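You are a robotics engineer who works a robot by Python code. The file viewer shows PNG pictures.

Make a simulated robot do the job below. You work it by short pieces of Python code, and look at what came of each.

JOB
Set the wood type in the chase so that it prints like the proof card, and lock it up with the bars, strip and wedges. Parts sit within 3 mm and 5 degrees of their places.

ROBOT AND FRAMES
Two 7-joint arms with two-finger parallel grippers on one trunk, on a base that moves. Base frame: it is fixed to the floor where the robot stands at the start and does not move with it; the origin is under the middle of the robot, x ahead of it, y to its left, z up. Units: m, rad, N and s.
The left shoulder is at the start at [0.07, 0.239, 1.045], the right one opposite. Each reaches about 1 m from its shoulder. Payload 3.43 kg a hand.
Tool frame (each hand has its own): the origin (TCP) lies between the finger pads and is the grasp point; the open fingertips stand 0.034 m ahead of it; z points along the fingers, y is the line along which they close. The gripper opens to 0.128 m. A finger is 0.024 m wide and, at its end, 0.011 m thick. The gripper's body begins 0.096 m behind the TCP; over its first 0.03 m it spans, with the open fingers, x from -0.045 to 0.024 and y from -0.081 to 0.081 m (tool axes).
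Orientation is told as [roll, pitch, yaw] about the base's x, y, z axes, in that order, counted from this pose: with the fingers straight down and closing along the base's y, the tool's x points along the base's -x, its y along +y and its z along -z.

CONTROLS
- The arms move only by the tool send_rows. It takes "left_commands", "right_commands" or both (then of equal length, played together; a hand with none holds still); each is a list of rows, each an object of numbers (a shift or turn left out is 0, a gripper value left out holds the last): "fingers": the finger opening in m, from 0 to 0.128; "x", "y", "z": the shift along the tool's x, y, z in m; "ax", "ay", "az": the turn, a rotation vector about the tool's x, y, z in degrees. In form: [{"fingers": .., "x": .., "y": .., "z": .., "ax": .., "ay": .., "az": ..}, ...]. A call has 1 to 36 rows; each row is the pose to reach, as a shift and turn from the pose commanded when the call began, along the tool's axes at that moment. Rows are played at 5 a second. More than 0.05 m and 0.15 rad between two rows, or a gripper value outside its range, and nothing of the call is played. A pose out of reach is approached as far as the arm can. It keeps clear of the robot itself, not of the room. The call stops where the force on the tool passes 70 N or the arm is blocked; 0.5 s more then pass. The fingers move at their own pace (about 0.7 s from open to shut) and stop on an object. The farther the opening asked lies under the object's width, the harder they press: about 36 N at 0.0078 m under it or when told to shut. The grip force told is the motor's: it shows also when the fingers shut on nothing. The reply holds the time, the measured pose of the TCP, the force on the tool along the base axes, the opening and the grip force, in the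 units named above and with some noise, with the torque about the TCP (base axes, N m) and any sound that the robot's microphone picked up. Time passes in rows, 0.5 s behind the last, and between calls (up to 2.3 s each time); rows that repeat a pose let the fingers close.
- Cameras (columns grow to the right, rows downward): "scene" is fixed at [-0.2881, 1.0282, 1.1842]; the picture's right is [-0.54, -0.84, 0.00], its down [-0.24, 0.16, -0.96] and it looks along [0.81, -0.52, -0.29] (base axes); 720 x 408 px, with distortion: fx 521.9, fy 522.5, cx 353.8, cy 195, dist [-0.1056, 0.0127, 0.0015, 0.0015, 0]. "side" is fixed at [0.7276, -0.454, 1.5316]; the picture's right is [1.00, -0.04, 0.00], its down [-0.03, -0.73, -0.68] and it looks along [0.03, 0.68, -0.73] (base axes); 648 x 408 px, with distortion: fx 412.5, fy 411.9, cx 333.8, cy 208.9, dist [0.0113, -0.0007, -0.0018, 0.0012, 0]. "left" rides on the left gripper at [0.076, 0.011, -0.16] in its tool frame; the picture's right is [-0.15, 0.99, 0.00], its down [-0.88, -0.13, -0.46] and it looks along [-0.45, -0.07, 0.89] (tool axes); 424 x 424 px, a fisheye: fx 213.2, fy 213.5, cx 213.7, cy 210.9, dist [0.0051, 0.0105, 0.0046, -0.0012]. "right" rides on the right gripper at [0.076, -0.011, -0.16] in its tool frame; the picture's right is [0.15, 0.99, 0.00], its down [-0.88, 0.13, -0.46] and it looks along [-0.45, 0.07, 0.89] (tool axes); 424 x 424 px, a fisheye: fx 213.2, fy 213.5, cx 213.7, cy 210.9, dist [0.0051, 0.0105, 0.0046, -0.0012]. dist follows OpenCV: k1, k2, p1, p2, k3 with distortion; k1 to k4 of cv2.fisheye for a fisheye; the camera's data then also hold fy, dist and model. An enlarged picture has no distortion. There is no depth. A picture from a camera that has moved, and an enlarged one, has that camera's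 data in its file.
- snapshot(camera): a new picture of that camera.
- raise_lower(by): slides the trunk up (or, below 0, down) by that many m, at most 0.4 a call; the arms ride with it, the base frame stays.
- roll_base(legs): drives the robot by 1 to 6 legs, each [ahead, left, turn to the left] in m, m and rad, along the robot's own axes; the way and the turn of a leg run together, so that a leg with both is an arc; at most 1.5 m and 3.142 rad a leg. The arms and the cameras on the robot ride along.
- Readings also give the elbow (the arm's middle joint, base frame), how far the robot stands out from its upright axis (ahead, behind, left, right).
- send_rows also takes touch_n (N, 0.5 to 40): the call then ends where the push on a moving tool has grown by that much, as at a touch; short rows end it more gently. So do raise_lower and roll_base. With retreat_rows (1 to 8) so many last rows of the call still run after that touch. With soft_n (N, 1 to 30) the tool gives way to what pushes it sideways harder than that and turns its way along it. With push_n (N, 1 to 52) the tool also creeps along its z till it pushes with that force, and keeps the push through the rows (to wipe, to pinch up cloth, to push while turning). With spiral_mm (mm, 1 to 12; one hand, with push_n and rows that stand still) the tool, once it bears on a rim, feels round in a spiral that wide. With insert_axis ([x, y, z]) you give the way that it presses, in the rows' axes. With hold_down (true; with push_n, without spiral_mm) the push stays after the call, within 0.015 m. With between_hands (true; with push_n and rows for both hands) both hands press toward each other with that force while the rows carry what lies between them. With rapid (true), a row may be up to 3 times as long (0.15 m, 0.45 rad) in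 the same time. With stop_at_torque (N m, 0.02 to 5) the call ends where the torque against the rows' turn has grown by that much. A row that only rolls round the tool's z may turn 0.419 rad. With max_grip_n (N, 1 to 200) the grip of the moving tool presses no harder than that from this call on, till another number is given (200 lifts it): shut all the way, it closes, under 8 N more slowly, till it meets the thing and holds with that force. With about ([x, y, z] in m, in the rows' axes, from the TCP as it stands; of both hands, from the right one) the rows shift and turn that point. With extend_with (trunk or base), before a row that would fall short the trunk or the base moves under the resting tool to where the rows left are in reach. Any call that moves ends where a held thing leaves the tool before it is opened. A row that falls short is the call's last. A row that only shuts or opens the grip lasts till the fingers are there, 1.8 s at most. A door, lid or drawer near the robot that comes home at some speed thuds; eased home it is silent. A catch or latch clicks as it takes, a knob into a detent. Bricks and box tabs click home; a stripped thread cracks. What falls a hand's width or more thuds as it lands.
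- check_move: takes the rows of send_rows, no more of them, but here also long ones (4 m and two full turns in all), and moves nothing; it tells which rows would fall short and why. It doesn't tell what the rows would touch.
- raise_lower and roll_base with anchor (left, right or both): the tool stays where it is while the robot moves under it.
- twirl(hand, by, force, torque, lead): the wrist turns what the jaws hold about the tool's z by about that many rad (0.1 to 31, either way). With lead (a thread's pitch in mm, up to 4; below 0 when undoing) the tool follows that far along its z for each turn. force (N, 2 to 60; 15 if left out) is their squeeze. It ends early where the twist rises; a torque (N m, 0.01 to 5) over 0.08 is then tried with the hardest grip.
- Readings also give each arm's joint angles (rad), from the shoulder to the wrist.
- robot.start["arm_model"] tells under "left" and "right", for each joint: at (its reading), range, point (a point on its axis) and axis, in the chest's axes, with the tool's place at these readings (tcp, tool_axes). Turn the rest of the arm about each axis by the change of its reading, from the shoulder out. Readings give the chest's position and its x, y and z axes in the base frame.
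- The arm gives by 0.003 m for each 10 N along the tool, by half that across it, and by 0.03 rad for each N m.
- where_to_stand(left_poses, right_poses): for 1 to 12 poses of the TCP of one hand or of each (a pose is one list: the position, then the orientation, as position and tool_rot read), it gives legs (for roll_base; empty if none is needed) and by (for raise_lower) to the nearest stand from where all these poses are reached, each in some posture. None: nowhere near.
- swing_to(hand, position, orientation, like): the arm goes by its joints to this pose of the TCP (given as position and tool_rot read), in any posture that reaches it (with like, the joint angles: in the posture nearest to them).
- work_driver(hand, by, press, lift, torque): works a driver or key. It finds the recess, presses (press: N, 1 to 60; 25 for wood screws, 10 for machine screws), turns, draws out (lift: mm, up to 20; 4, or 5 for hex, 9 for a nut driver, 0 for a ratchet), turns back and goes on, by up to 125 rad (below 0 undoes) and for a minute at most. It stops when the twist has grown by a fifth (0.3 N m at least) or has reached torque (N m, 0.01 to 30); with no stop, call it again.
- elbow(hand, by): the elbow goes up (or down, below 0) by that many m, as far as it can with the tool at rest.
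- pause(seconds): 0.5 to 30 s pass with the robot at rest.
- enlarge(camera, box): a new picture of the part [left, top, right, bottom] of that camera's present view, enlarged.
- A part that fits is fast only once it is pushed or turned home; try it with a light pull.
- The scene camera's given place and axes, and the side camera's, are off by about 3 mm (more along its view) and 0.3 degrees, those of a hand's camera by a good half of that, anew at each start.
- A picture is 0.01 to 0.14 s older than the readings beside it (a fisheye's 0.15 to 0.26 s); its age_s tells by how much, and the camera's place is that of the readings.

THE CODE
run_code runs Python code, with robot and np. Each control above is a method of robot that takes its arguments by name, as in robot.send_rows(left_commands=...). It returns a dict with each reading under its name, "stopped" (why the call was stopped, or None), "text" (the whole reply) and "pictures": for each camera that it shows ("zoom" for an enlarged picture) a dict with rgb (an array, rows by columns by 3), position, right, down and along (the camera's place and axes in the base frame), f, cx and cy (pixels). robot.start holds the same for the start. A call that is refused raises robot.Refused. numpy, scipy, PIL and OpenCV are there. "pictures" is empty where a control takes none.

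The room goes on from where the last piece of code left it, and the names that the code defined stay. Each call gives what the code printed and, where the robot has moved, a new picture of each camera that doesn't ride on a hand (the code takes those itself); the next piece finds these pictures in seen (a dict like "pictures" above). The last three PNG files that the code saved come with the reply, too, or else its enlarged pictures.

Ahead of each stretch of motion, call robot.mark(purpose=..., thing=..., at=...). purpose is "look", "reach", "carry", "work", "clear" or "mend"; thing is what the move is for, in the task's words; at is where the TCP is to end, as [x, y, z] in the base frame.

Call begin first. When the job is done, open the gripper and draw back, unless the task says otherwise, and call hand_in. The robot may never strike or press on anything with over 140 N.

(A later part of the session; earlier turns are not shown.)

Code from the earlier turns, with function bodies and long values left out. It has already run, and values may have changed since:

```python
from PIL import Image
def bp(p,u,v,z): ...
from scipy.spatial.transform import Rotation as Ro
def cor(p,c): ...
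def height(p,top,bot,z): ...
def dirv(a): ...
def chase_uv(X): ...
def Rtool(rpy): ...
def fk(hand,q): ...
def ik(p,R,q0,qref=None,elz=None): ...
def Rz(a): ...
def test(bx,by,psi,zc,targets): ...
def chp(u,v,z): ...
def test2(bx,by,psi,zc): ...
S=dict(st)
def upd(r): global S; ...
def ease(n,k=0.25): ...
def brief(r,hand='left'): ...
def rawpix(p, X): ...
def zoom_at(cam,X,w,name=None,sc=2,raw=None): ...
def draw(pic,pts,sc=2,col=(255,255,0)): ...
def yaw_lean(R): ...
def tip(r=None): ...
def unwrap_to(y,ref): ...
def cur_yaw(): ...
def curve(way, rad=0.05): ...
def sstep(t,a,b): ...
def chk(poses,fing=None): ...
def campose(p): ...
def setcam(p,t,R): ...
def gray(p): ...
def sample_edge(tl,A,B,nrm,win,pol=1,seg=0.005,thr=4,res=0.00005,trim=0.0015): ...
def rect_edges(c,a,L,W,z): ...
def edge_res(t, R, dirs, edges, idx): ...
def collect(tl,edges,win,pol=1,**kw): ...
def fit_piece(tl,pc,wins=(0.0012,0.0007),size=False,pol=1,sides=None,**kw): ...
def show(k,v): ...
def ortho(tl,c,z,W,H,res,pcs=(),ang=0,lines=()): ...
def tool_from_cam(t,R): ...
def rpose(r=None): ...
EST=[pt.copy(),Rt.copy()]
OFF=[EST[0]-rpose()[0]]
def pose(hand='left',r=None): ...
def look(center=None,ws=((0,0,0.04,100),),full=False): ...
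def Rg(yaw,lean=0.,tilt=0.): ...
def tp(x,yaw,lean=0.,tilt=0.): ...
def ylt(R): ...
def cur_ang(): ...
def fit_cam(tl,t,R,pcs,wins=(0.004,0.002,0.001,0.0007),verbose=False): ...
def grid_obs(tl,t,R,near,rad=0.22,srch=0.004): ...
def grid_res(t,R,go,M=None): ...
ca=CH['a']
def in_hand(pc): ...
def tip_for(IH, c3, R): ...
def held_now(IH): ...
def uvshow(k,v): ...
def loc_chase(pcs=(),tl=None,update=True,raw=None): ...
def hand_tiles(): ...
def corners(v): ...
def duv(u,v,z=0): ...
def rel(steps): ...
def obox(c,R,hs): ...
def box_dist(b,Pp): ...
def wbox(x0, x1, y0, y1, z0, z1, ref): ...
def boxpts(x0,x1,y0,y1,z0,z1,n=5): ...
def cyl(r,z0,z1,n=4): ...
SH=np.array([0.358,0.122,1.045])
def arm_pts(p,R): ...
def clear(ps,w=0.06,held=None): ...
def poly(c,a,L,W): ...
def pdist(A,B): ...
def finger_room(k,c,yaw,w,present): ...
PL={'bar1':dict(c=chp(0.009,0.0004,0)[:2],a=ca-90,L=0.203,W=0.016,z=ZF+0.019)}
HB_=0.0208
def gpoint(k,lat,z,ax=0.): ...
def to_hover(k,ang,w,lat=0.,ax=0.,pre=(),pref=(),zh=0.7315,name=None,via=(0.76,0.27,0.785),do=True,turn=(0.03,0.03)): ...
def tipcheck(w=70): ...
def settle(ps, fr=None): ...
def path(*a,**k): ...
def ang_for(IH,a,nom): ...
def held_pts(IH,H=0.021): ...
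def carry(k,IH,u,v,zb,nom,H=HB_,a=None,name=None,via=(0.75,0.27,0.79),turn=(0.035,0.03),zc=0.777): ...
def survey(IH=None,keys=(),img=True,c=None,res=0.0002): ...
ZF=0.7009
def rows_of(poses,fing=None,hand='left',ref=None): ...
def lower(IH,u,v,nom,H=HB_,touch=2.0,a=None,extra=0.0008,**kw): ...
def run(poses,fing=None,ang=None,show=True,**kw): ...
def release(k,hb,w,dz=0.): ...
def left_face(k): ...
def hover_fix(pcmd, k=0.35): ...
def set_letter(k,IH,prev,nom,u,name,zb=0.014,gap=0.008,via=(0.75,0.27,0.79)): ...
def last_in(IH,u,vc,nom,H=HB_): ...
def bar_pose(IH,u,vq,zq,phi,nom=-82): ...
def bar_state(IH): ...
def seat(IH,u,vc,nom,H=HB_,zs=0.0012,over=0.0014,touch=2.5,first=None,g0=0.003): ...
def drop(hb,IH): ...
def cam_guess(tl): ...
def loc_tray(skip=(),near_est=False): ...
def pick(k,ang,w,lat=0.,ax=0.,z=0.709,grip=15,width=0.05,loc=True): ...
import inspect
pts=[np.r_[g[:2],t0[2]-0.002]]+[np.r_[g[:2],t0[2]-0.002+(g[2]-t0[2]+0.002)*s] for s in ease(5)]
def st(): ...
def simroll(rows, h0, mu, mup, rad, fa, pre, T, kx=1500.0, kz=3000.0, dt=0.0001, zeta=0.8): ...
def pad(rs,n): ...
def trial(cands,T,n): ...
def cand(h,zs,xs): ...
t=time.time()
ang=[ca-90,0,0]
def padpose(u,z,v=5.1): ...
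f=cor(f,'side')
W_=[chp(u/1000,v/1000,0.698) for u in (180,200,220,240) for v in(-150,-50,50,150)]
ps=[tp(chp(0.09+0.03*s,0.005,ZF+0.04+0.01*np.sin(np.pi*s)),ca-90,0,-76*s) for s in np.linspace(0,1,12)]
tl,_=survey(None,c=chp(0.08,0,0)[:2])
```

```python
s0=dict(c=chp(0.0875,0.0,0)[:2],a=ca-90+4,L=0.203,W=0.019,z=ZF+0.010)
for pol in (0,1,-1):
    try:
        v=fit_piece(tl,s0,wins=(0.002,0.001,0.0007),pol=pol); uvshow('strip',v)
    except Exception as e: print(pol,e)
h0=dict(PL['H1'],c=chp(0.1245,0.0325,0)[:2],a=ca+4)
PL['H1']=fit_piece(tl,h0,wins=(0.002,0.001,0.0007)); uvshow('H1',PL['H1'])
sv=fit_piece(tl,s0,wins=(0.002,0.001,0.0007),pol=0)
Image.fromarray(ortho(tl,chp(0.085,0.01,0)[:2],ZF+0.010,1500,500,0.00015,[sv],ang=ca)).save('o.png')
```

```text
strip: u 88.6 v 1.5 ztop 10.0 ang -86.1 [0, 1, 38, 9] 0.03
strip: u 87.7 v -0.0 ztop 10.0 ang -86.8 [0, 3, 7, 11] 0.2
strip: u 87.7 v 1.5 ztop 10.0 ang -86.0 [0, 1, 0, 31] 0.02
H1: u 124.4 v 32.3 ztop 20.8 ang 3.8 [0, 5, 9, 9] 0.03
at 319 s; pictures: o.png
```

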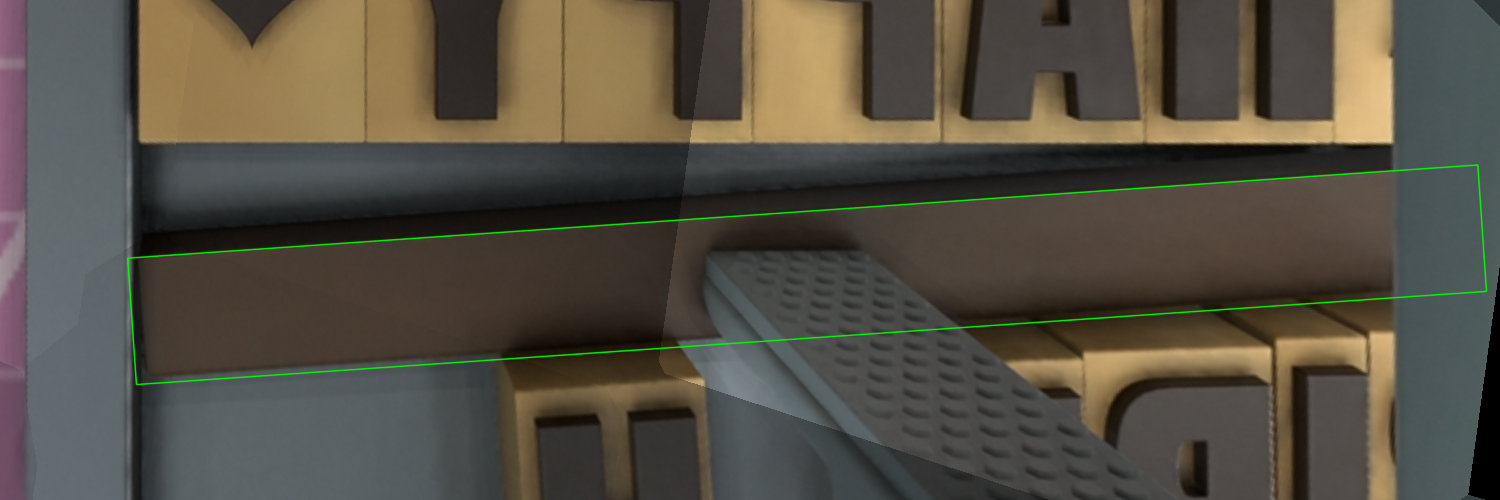

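```python
SK=3.95
PL['strip']=dict(c=chp(0.08806,0.0002,0)[:2],a=ca-90+SK,L=0.203,W=0.0185,z=ZF+0.010)
vg=0.067; ug=0.08806+np.tan(np.radians(SK))*vg+0.0003; angS=[ca-90+SK,0,0]
g=chp(ug,vg,ZF+0.0285); t0=tip()
ps,fr=path([np.r_[t0[:2],0.741],np.r_[g[:2],0.741],g],angS,rad=0.014,turn=(0.02,0.01))
fing=[None if f<0.026 else 0.022 for f in fr]; print(fr.round(3))
robot.mark(purpose='mend',thing='dark strip',at=ps[-1][0].tolist())
r=run(ps,fing,ang=angS)
pc=EST[0].copy(); tl,_=survey(None,keys=['H1']); hover_fix(pc)
for pol in (0,-1): uvshow('strip',fit_piece(tl,PL['strip'],wins=(0.001,0.0007),pol=pol))
print(chase_uv(tip())*1000,(tip()[2]-ZF)*1000)
```

```text
[0.013 0.04  0.081 0.108 0.121 0.121 0.121]
t321.4 stop=- F [0.1, 0.2, -0.4] w 0.0492 g 0.0 q [89, 114, -96, 99, 90, -83, -83] el [0.28 0.55 1.04]
loc 33 pts med 0.11 camoff [ 2.8 -2.   0.9] rot [0.   0.26 0.04] tip err(u,v,z) [ 0.3  0.1 -0.3] ang err [-0.38  0.08  0.08] walls(head,foot,left,right) [None, (-0.08, 8), (0.38, 12), None]
  H1: u 124.5 v 31.8 ztop 20.8 ang 4.5 [5, 0, 3, 4] 0.04
strip: u 88.0 v 0.7 ztop 10.0 ang -86.1 [0, 1, 27, 17] 0.03
strip: u 88.0 v 0.7 ztop 10.0 ang -85.9 [0, 1, 0, 14] 0.17
[93.2149358  67.00315955] 28.278878895893754
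at 322 s; pictures: scene, side, o.png
```

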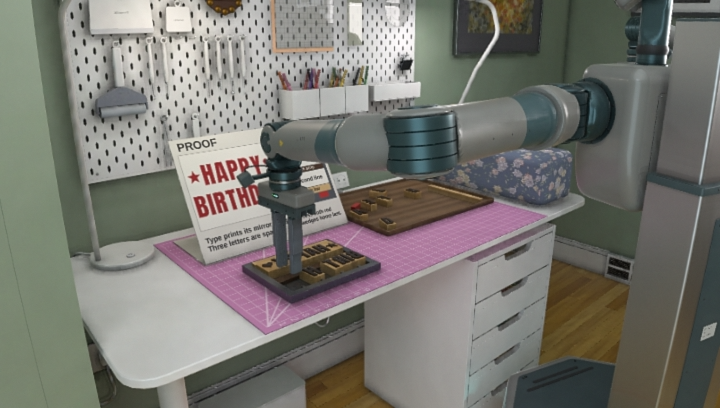

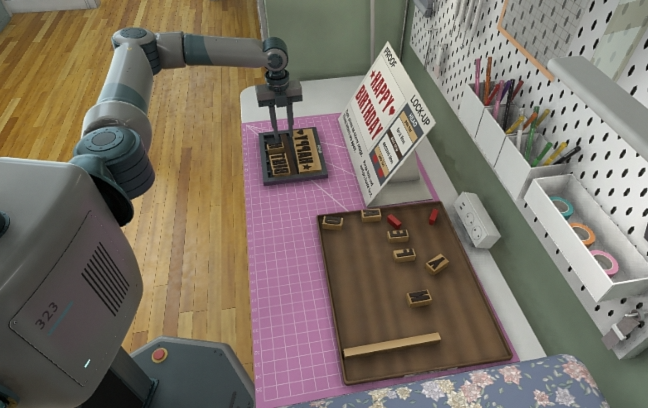

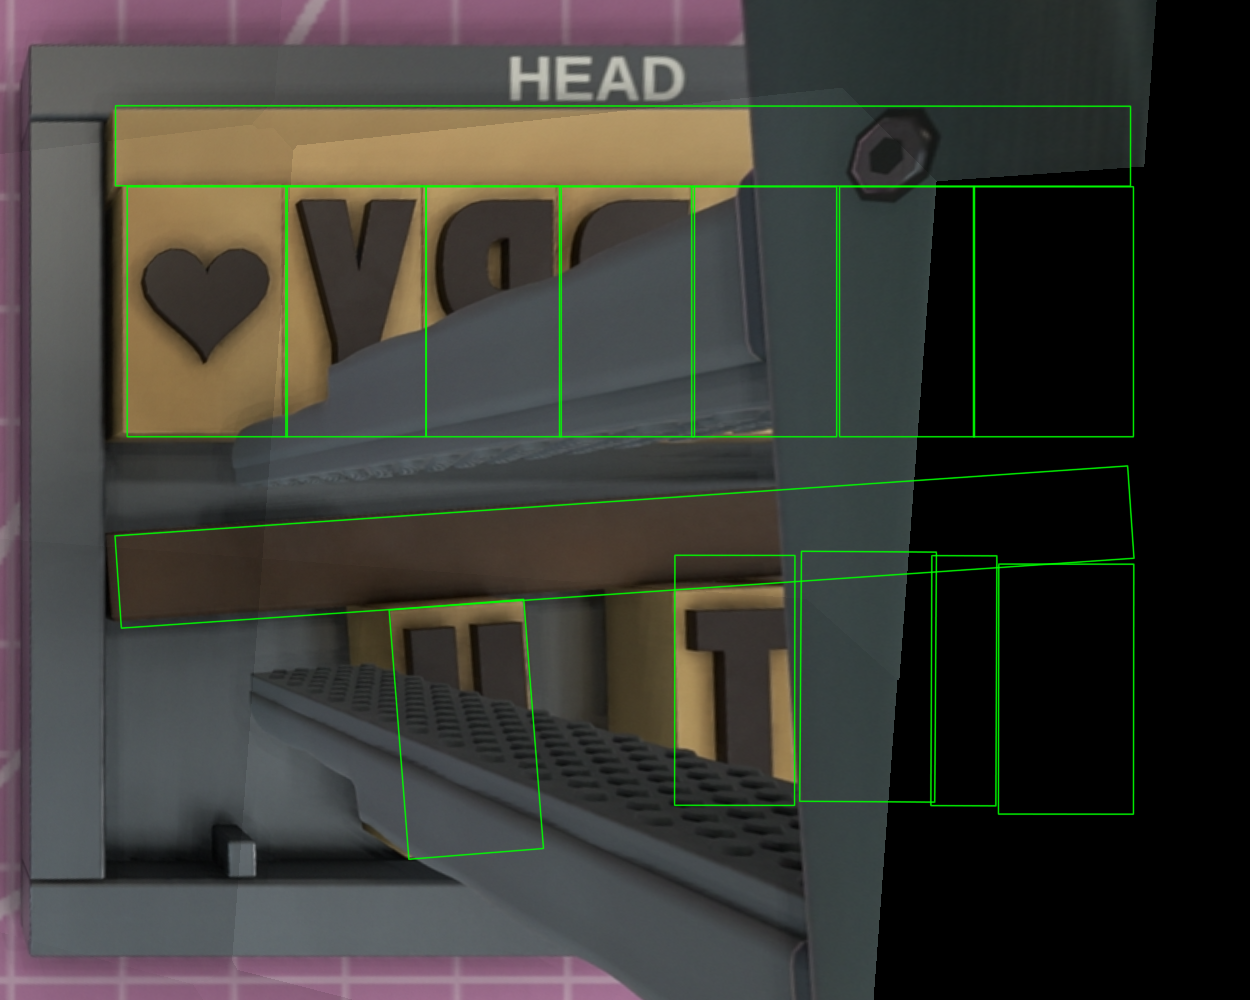

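```python
r=upd(robot.snapshot(camera='left')); print(S['left_grip_width'])
assert S['left_grip_width']<0.0235
g=chp(ug,vg,ZF+0.003); t0=tip()
pts=[np.r_[g[:2],t0[2]-0.002]]+[np.r_[g[:2],t0[2]-0.002+(g[2]-t0[2]+0.002)*s] for s in ease(5)]
ps=[tp(q,*angS) for q in pts]
robot.mark(purpose='mend',thing='dark strip',at=ps[-1][0].tolist())
r=run(ps+[ps[-1]],ang=angS,touch_n=2.5)
tl,_=survey(None)
sv=fit_piece(tl,PL['strip'],wins=(0.001,0.0007),pol=0); uvshow('strip',sv)
print(chase_uv(tip())*1000,(tip()[2]-ZF)*1000,cur_ang())
```

```text
0.0492
Traceback (most recent call last):
  File "code102", line 2, in <module>
    assert S['left_grip_width']<0.0235
           ^^^^^^^^^^^^^^^^^^^^^^^^^^^
AssertionError
at 322 s; pictures: none, as the robot has not moved
```

```python
r=robot.snapshot(camera='left'); print({k:v for k,v in r.items() if k not in('pictures',)})
Image.fromarray(r['pictures']['left']['rgb']).resize((848,848)).save('l.png')
zoom_at('side',chp(0.09,0.06,ZF+0.03),110,'z2.png',sc=2)
```

```text
{'stopped': None, 'text': 'taken', 'taken': ''}
at 322 s; pictures: l.png, z2.png
```

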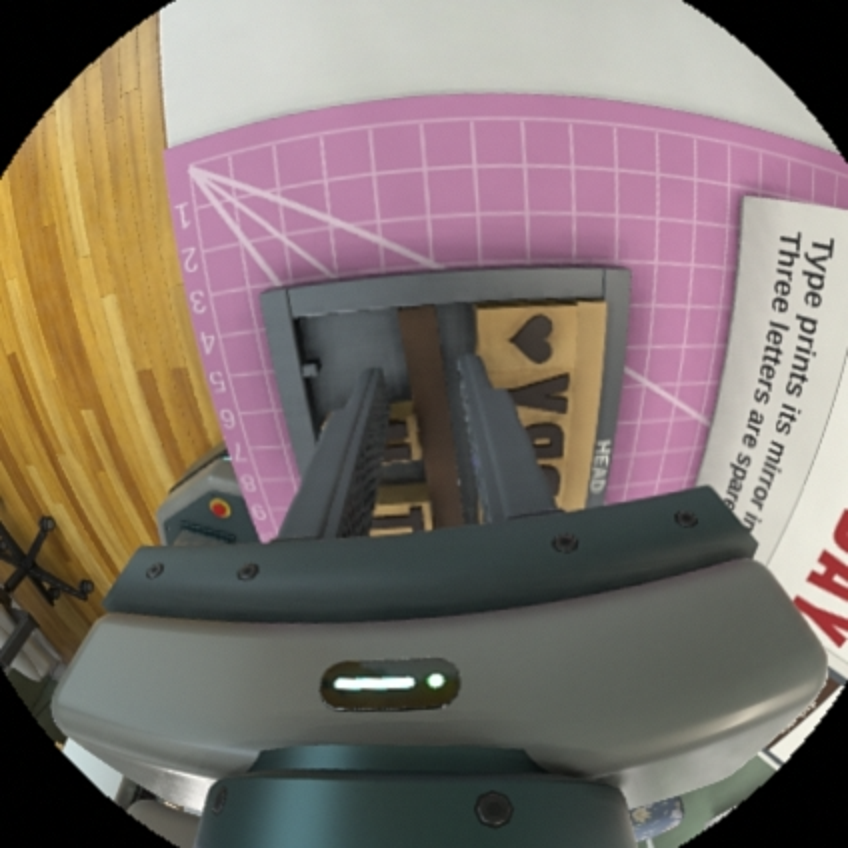

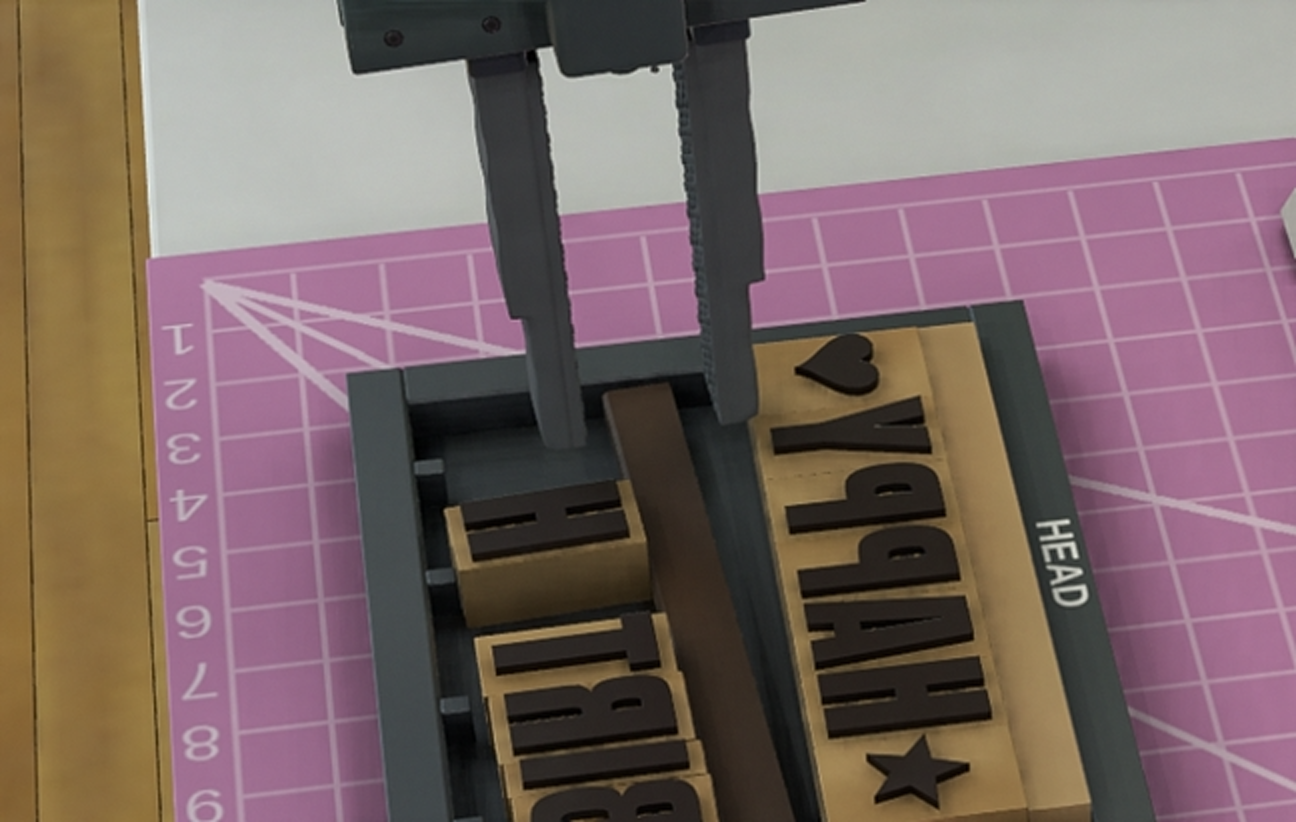

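```python
g=chp(ug,vg,ZF+0.003); t0=tip()
robot.mark(purpose='mend',thing='dark strip',at=tp(g,*angS)[0].tolist())
q=tp(np.r_[g[:2],t0[2]-0.0015],*angS)
r=run([q,q],ang=angS)
if S['left_grip_width']>0.0235: r=run([q],0.022,ang=angS)
assert 0.0208<S['left_grip_width']<0.0235
pts=[np.r_[g[:2],t0[2]-0.0015+(g[2]-t0[2]+0.0015)*s] for s in ease(5)]
ps=[tp(q,*angS) for q in pts]
r=run(ps+[ps[-1]],ang=angS,touch_n=2.5)
tl,_=survey(None)
sv=fit_piece(tl,PL['strip'],wins=(0.001,0.0007),pol=0); uvshow('strip',sv)
print(chase_uv(tip())*1000,(tip()[2]-ZF)*1000,cur_ang())
```

```text
t322.6 stop=- F [-0.1, 1.0, 0.5] w 0.0219 g 0.1 q [89, 114, -96, 99, 89, -82, -83] el [0.28 0.55 1.04]
t324.1 stop=- F [-1.3, -0.3, -0.5] w 0.0219 g 0.0 q [90, 114, -101, 99, 88, -79, -83] el [0.29 0.55 1.04]
loc 30 pts med 0.09 camoff [ 2.7 -1.8  2.1] rot [0.06 0.17 0.05] tip err(u,v,z) [0.  0.6 1. ] ang err [ 0.26 -0.23  0.14] walls(head,foot,left,right) [None, (0.02, 8), (0.43, 11), None]
strip: u 88.1 v 0.8 ztop 10.0 ang -86.0 [0, 2, 11, 16] 0.08
[93.00604266 67.61337865] 4.011118588428619 [-77.96048496  -0.20704748  -0.27855415]
at 324 s; pictures: scene, side, o.png
```

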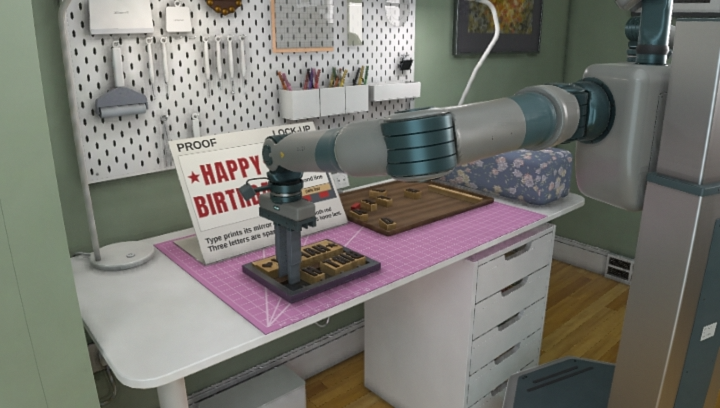

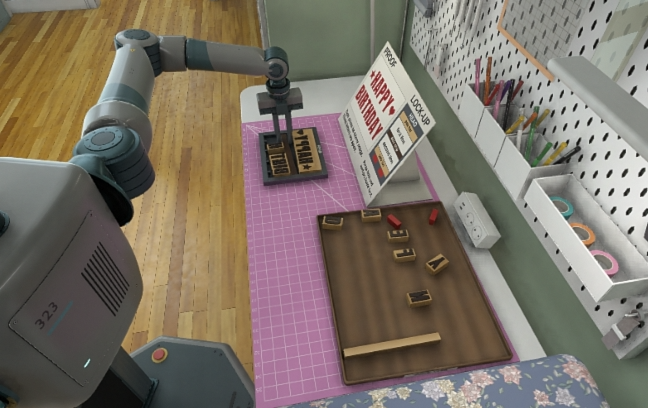

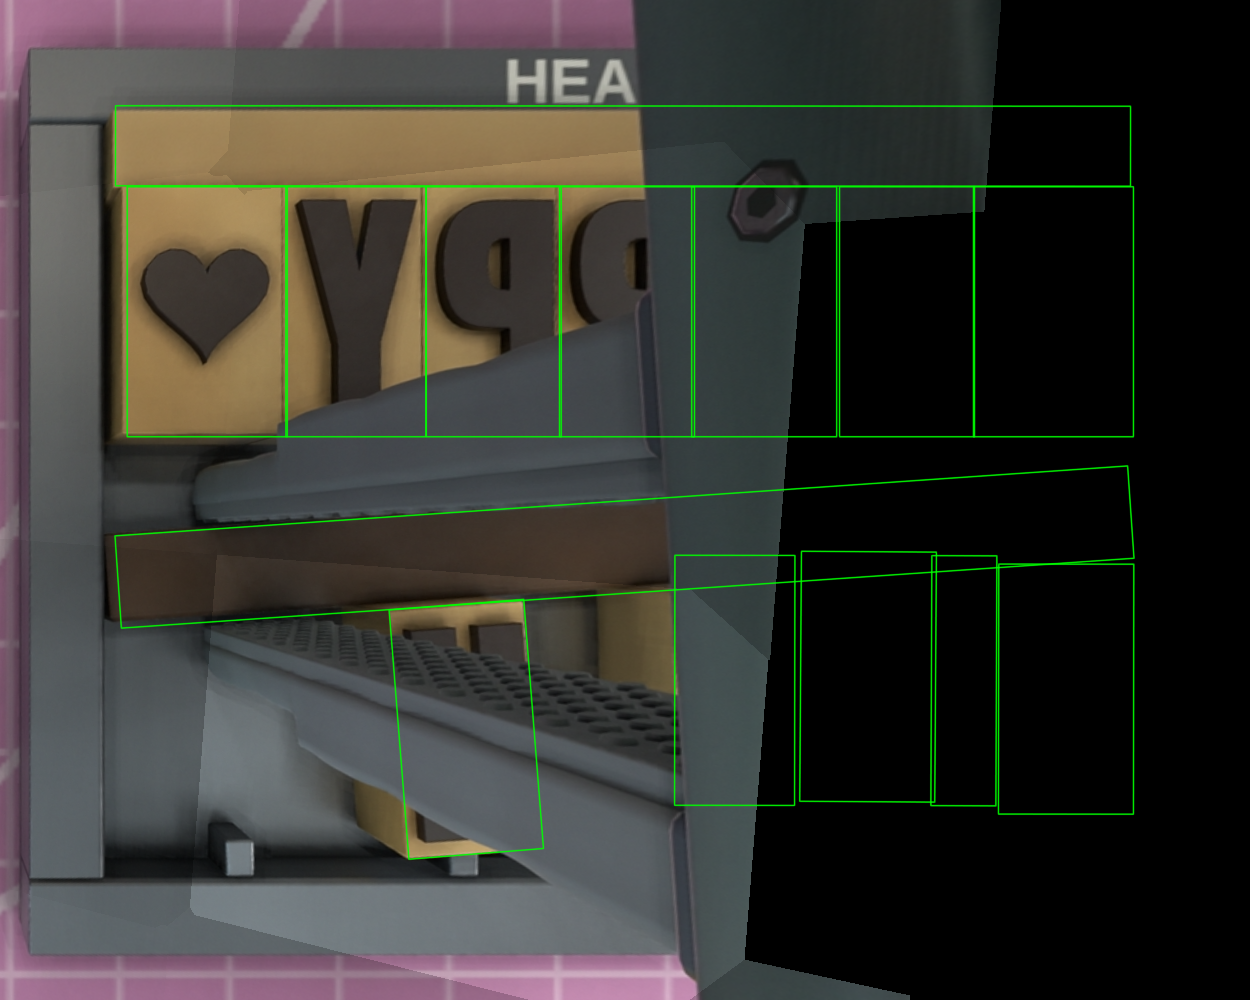

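```python
r=run(rel([(-0.6,0,-0.9),(-0.6,0,-0.9)]))
r=run([pose()],0.0,max_grip_n=18); assert 0.0165<r['left_grip_width']<0.0195
tl,_=survey(None,img=False)
sv=fit_piece(tl,dict(PL['strip'],c=chp(0.0878,0.0004,0)[:2]),wins=(0.001,0.0007),pol=0); uvshow('strip',sv)
print(chase_uv(tip())*1000,(tip()[2]-ZF)*1000,cur_ang())
IS=in_hand(sv); print(IS)
robot.mark(purpose='mend',thing='dark strip',at=(pose()[0]+[0,0,0.03]).tolist())
r=run(rel([(-0.5,0,1),(-0.8,0,4),(-0.9,0,8),(-0.9,0,13),(-0.9,0,19),(-0.5,0,25),(0,0,29),(0,0,30),(0,0,30)]),touch_n=3)
tl,_=survey(None,img=False)
zoom_at('scene',chp(0.08,0.02,ZF+0.02),130,'z1.png',sc=2)
zoom_at('side',chp(0.08,0.0,ZF+0.02),110,'z2.png',sc=2)
```

```text
t324.6 stop=- F [-1.2, 0.3, 0.8] w 0.0222 g 0.0 q [90, 114, -101, 99, 88, -79, -83] el [0.29 0.55 1.04]
t325.2 stop=- F [-0.46, -0.09, 1.27] w 0.0183 g 15.8 q [90, 114, -101, 99, 88, -79, -83] el [0.29 0.55 1.03]
loc 31 pts med 0.09 camoff [ 2.2 -1.5 -0.4] rot [0.11 0.01 0.12] tip err(u,v,z) [-0.1 -0.2 -1.8] ang err [-0.02  0.03 -0.01] walls(head,foot,left,right) [None, (0.02, 8), (0.43, 11), None]
strip: u 87.8 v 0.9 ztop 10.0 ang -85.8 [0, 2, 8, 18] 0.06
[92.35590861 67.38534862] 1.3156576590961366 [-77.97428754  -0.19532706  -0.24675314]
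{'o': array([-0.06665865, -0.00017728, -0.00891309]), 'R': array([[-1.00003507,  0.00171923,  0.00339897],
       [ 0.00173422,  0.99999068,  0.00425975],
       [-0.00341168,  0.0043594 , -0.99997717]]), 'L': 0.203, 'W': 0.0185}
t327.3 stop=- F [-0.5, -0.4, 0.8] w 0.0183 g 16.4 q [89, 114, -96, 100, 89, -83, -83] el [0.28 0.55 1.04]
loc 33 pts med 0.10 camoff [ 1.3 -0.9 -1.9] rot [0.19 0.12 0.16] tip err(u,v,z) [-0.6  0.3 -1.2] ang err [ 0.03  0.05 -0.01] walls(head,foot,left,right) [(0.75, 1), (0.08, 8), (0.5, 12), None]
at 327 s; pictures: scene, side, z1.png, z2.png
```

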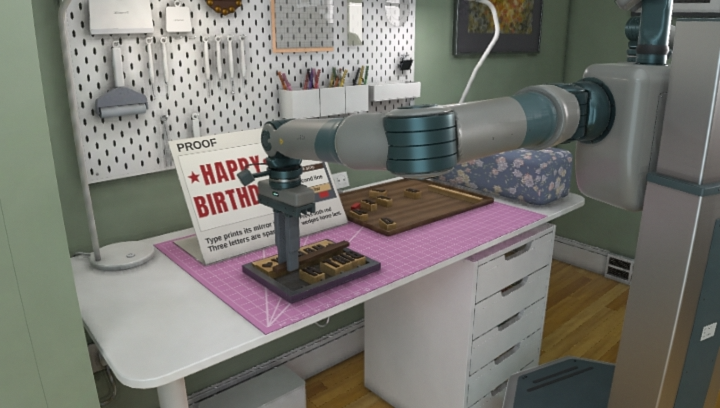

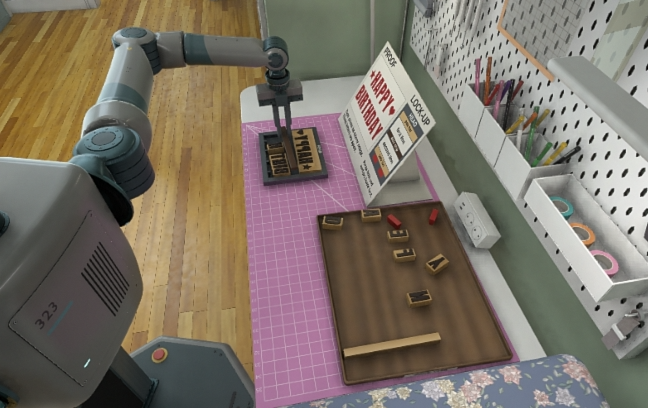

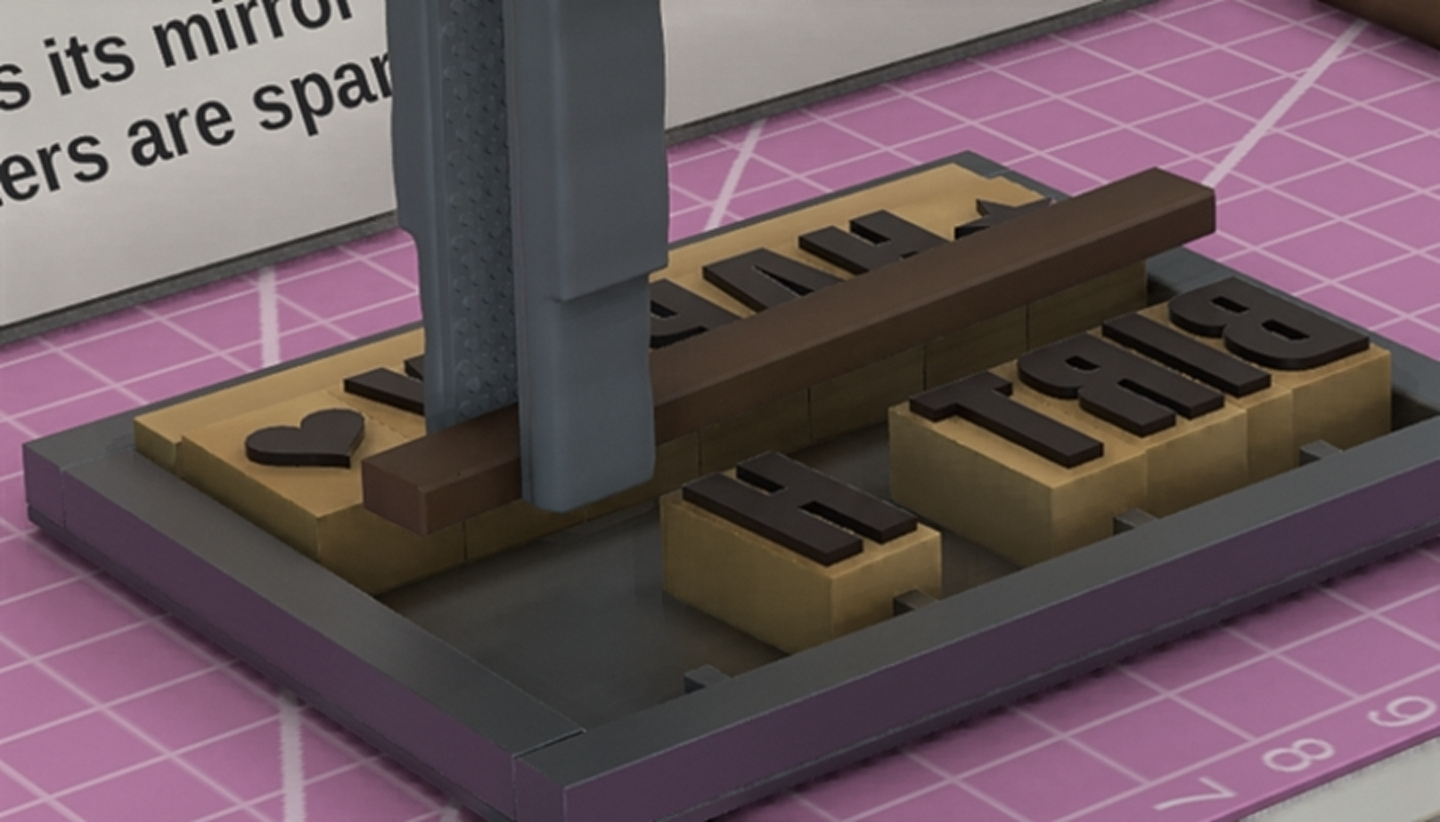

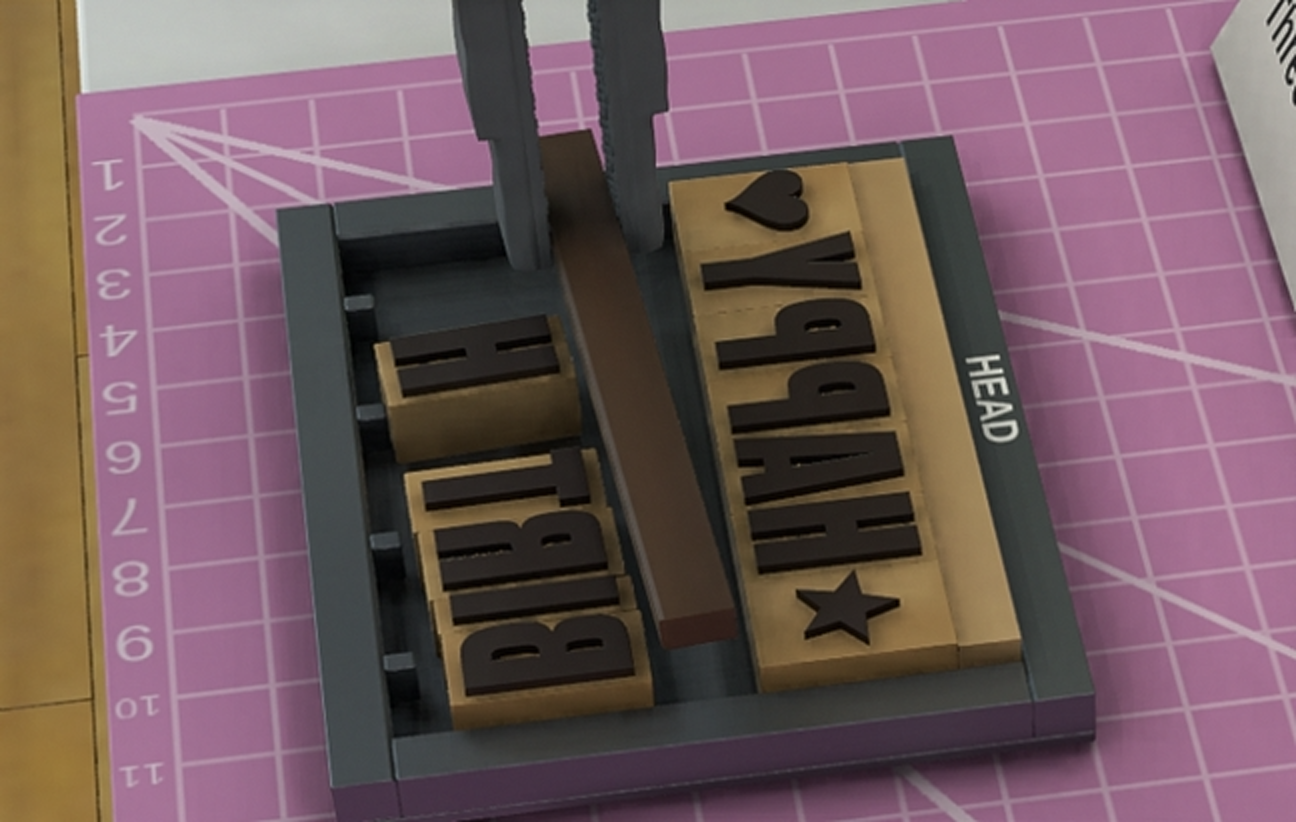

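```python
eT=np.array([0,-0.00925,0.0011])
def edgepose(u,v,z,yaw,tilt):
    R=Rg(yaw,0,tilt); return tp(chp(u/1000,v/1000,ZF+z/1000)-R@eT,yaw,0,tilt)
e0=tip()+pose()[1]@eT; u0,v0=chase_uv(e0)*1000; z0=(e0[2]-ZF)*1000; a0=cur_ang(); print(u0,v0,z0,a0)
ss=np.array([0.03,0.11,0.21,0.32,0.43,0.54,0.65,0.76,0.86,0.94,0.985,1,1])
ps=[edgepose(u0+(116-u0)*s,v0+(67.5-v0)*s,z0+(33-z0)*s+6*np.sin(np.pi*s),a0[0]+(ca-90-a0[0])*s,-72*s) for s in ss]
t=chk(ps); assert t.startswith('every row')
robot.mark(purpose='mend',thing='dark strip',at=ps[-1][0].tolist())
r=run(ps,ang=[ca-90,0,-72])
Image.fromarray(robot.snapshot(camera='left')['pictures']['left']['rgb']).resize((848,848)).save('l.png')
zoom_at('scene',chp(0.14,0.04,ZF+0.03),160,'z1.png',sc=2)
zoom_at('side',chp(0.14,0.02,ZF+0.02),130,'z2.png',sc=2)
```

```text
101.02658610557138 67.01928303408805 28.9759191001584 [-77.98131709  -0.23785817  -0.20129421]
13 rows: left hand would fall short: row 11, 12, 13 (row 11: joint 2, 7 at its end (1 is at the shoulder); short by 0.005 m and 0.07 rad; another posture of the arm reaches the last pose; with extend_with the robot looks for a place from which the rows are in reach)
Traceback (most recent call last):
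  File "code106", line 7, in <module>
    t=chk(ps); assert t.startswith('every row')
                      ~~~~~~~~~~~~^^^^^^^^^^^^^
AssertionError
at 327 s; pictures: scene, side
```

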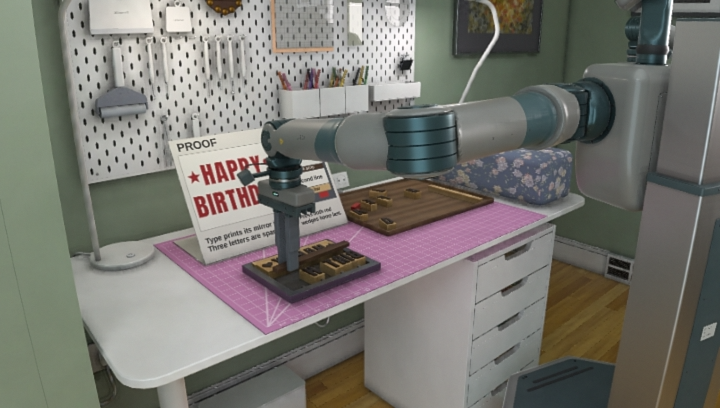

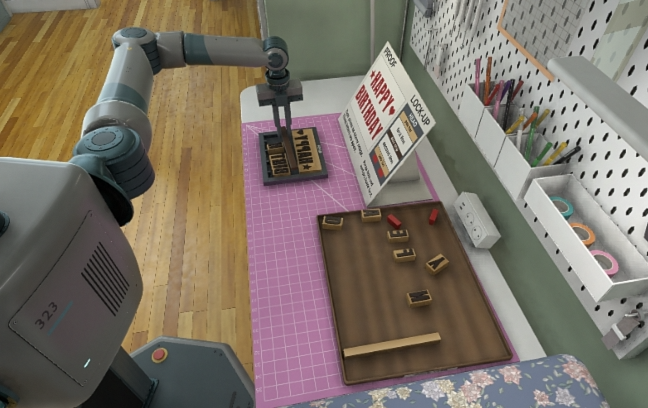

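```python
def tiltpath(u1,v1,z1,dy,tl1):
    ss=np.array([0.03,0.11,0.21,0.32,0.43,0.54,0.65,0.76,0.86,0.94,0.985,1,1])
    return [edgepose(u0+(u1-u0)*s,v0+(v1-v0)*s,z0+(z1-z0)*s+6*np.sin(np.pi*s),a0[0]+(ca-90+dy-a0[0])*s,tl1*s) for s in ss]
for (u1,v1,dy,tl1) in [(118,66,4,-72),(118,66,8,-72),(120,66,12,-72),(118,66,8,-75),(110,66,-6,-72),(116,5,0,-72)]:
    ps=tiltpath(u1,v1,33,dy,tl1)+[edgepose(u1,v1,21,ca-90+dy,tl1)]
    pl=ps[-1]; ps.append((pl[0]-pl[1][:,2]*0.025,pl[1]))
    print((u1,v1,dy,tl1),robot.check_move(left_commands=rows_of(ps))['text'][:170])
```

```text
(118, 66, 4, -72) every row is in reach
(118, 66, 8, -72) every row is in reach
(120, 66, 12, -72) every row is in reach
(118, 66, 8, -75) every row is in reach
(110, 66, -6, -72) left hand would fall short: row 11, 12, 13, 14, 15 (row 11: joint 2, 7 at its end (1 is at the shoulder); short by 0.003 m and 0.052 rad; another posture of the arm reach
(116, 5, 0, -72) every row is in reach
at 327 s; pictures: scene, side
```

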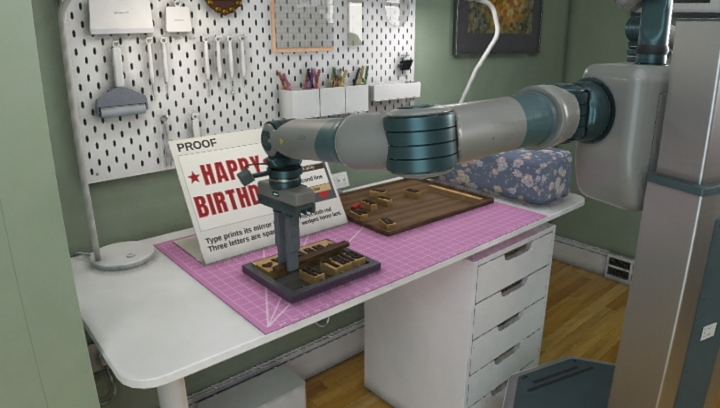

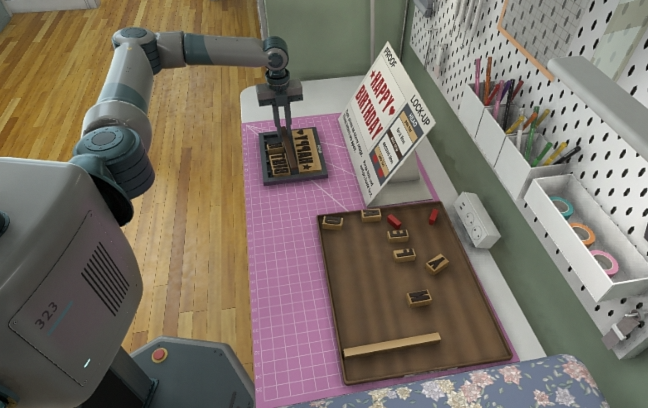

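```python
DY=8
ps=tiltpath(119,68,33,DY,-72)
t=chk(ps); assert t.startswith('every row')
robot.mark(purpose='mend',thing='dark strip',at=ps[-1][0].tolist())
r=run(ps,ang=[ca-90+DY,0,-72])
Image.fromarray(robot.snapshot(camera='left')['pictures']['left']['rgb']).resize((848,848)).save('l.png')
zoom_at('scene',chp(0.14,0.04,ZF+0.03),160,'z1.png',sc=2)
zoom_at('side',chp(0.14,0.02,ZF+0.02),130,'z2.png',sc=2)
print(rpose()[0]+OFF[0]-EST[0], np.degrees(Ro.from_matrix(rpose()[1]@EST[1].T).as_rotvec()))
```

```text
13 rows: every row is in reach
t332.6 stop=- F [0.2, 0.6, -1.1] w 0.0183 g 15.5 q [51, 122, -129, 116, 100, 58, -99] el [0.25 0.53 1.15]
[-0.00015926  0.00015945  0.00016685] [ 0.24179716 -0.01253833 -0.20548612]
at 333 s; pictures: scene, side, l.png, z1.png, z2.png
```

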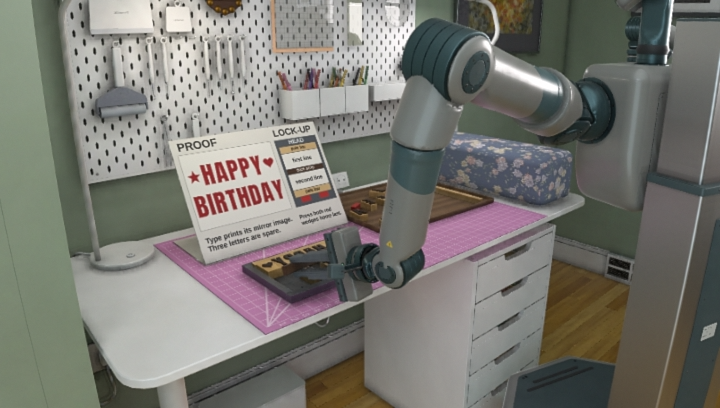

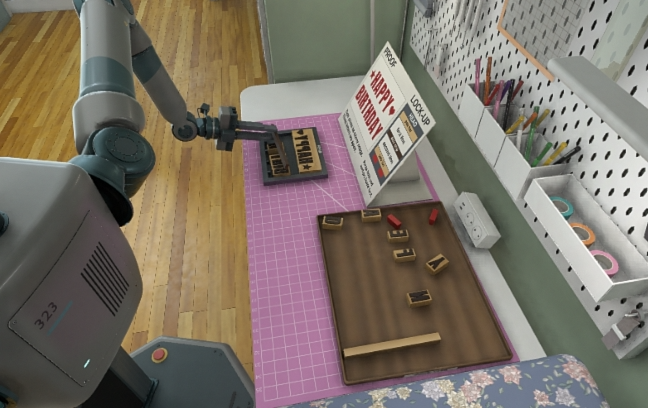

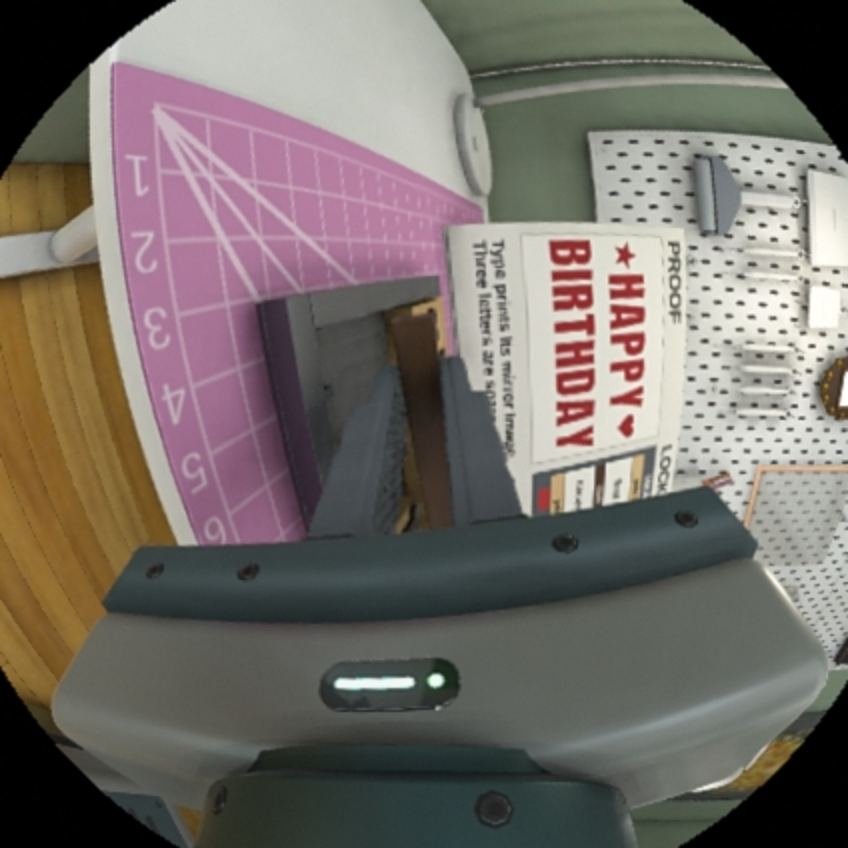

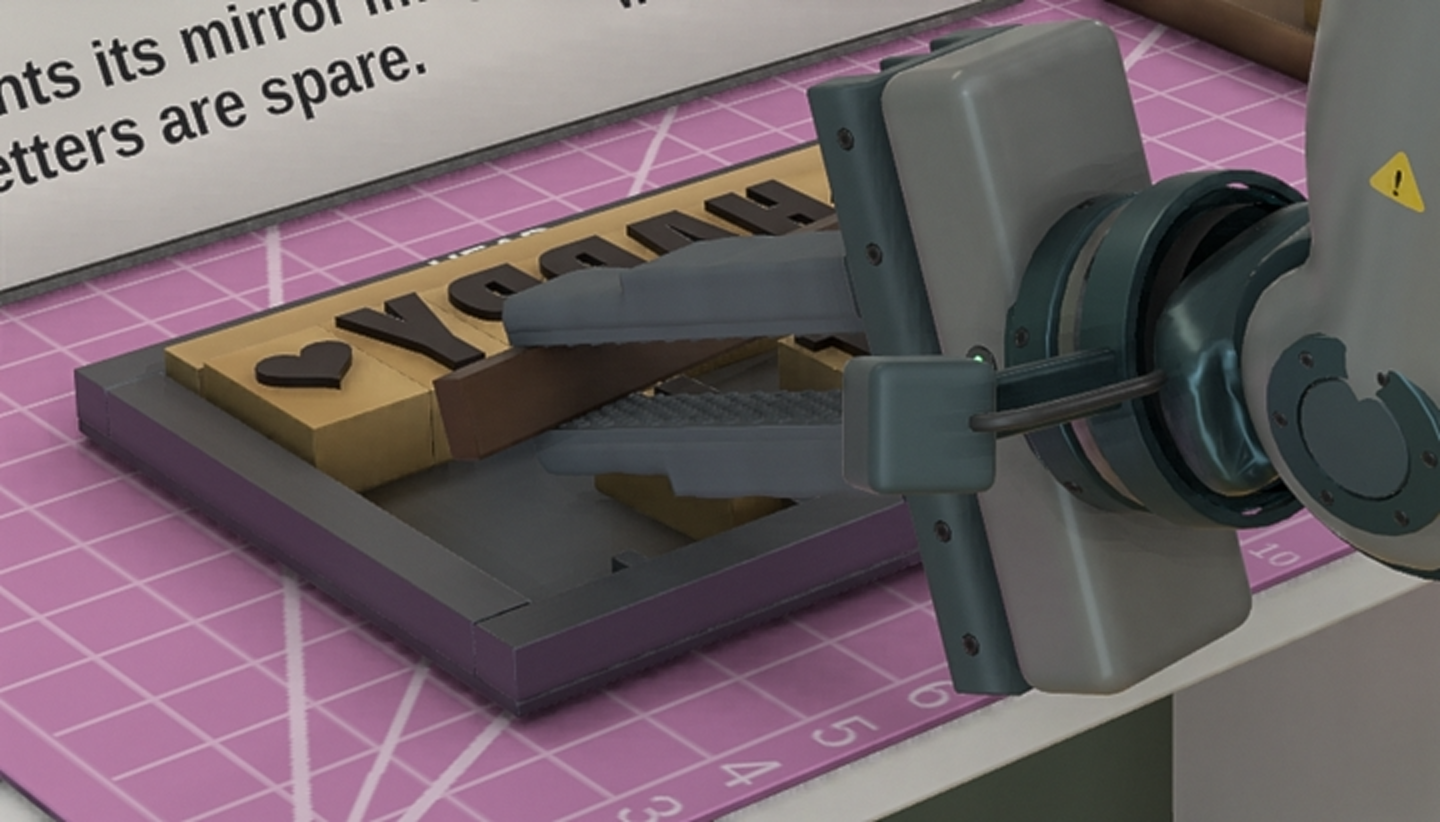

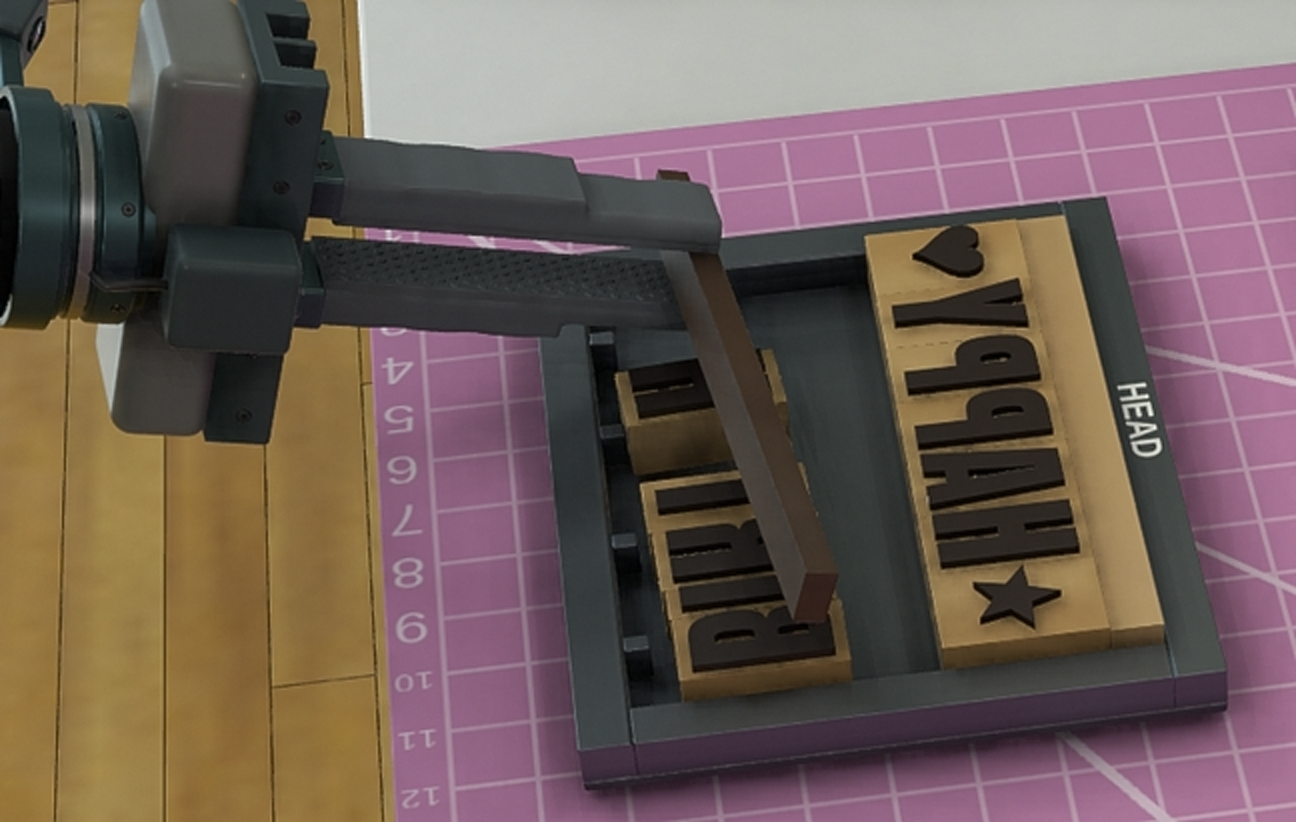

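```python
def strip_pts():
    R=pose()[1]; c=tip()+R@IS['o']; Rr=R@IS['R']
    return [c+Rr@np.array([a*0.1015,b*0.00925,-d*0.010]) for a in(1,-1) for b in(1,-1) for d in(0,1)]
W_=strip_pts()
for w in W_: print((chase_uv(w)*1000).round(1),round((w[2]-ZF)*1000,1))
ref=[chp(0.066,-0.1015,ZF+HB_),chp(0.066,0.1005,ZF+HB_),chp(0.016,0.1005,ZF+HB_)]
fs=zoom_at('side',chp(0.11,0.0,ZF+0.03),100); fc=zoom_at('scene',chp(0.1,0.06,ZF+0.03),110)
Image.fromarray(draw(cor(fs,'side'),W_+ref)).save('fs.png');Image.fromarray(draw(cor(fc,'scene'),W_+ref)).save('fc.png')
```

```text
[ 99.7 -99.1] 53.8
[ 90.2 -97.8] 50.7
[105.4 -99.9] 36.2
[ 96.  -98.6] 33.1
[127.4 102. ] 53.2
[118.  103.3] 50.1
[133.1 101.2] 35.7
[123.7 102.5] 32.5
at 333 s; pictures: fs.png, fc.png
```

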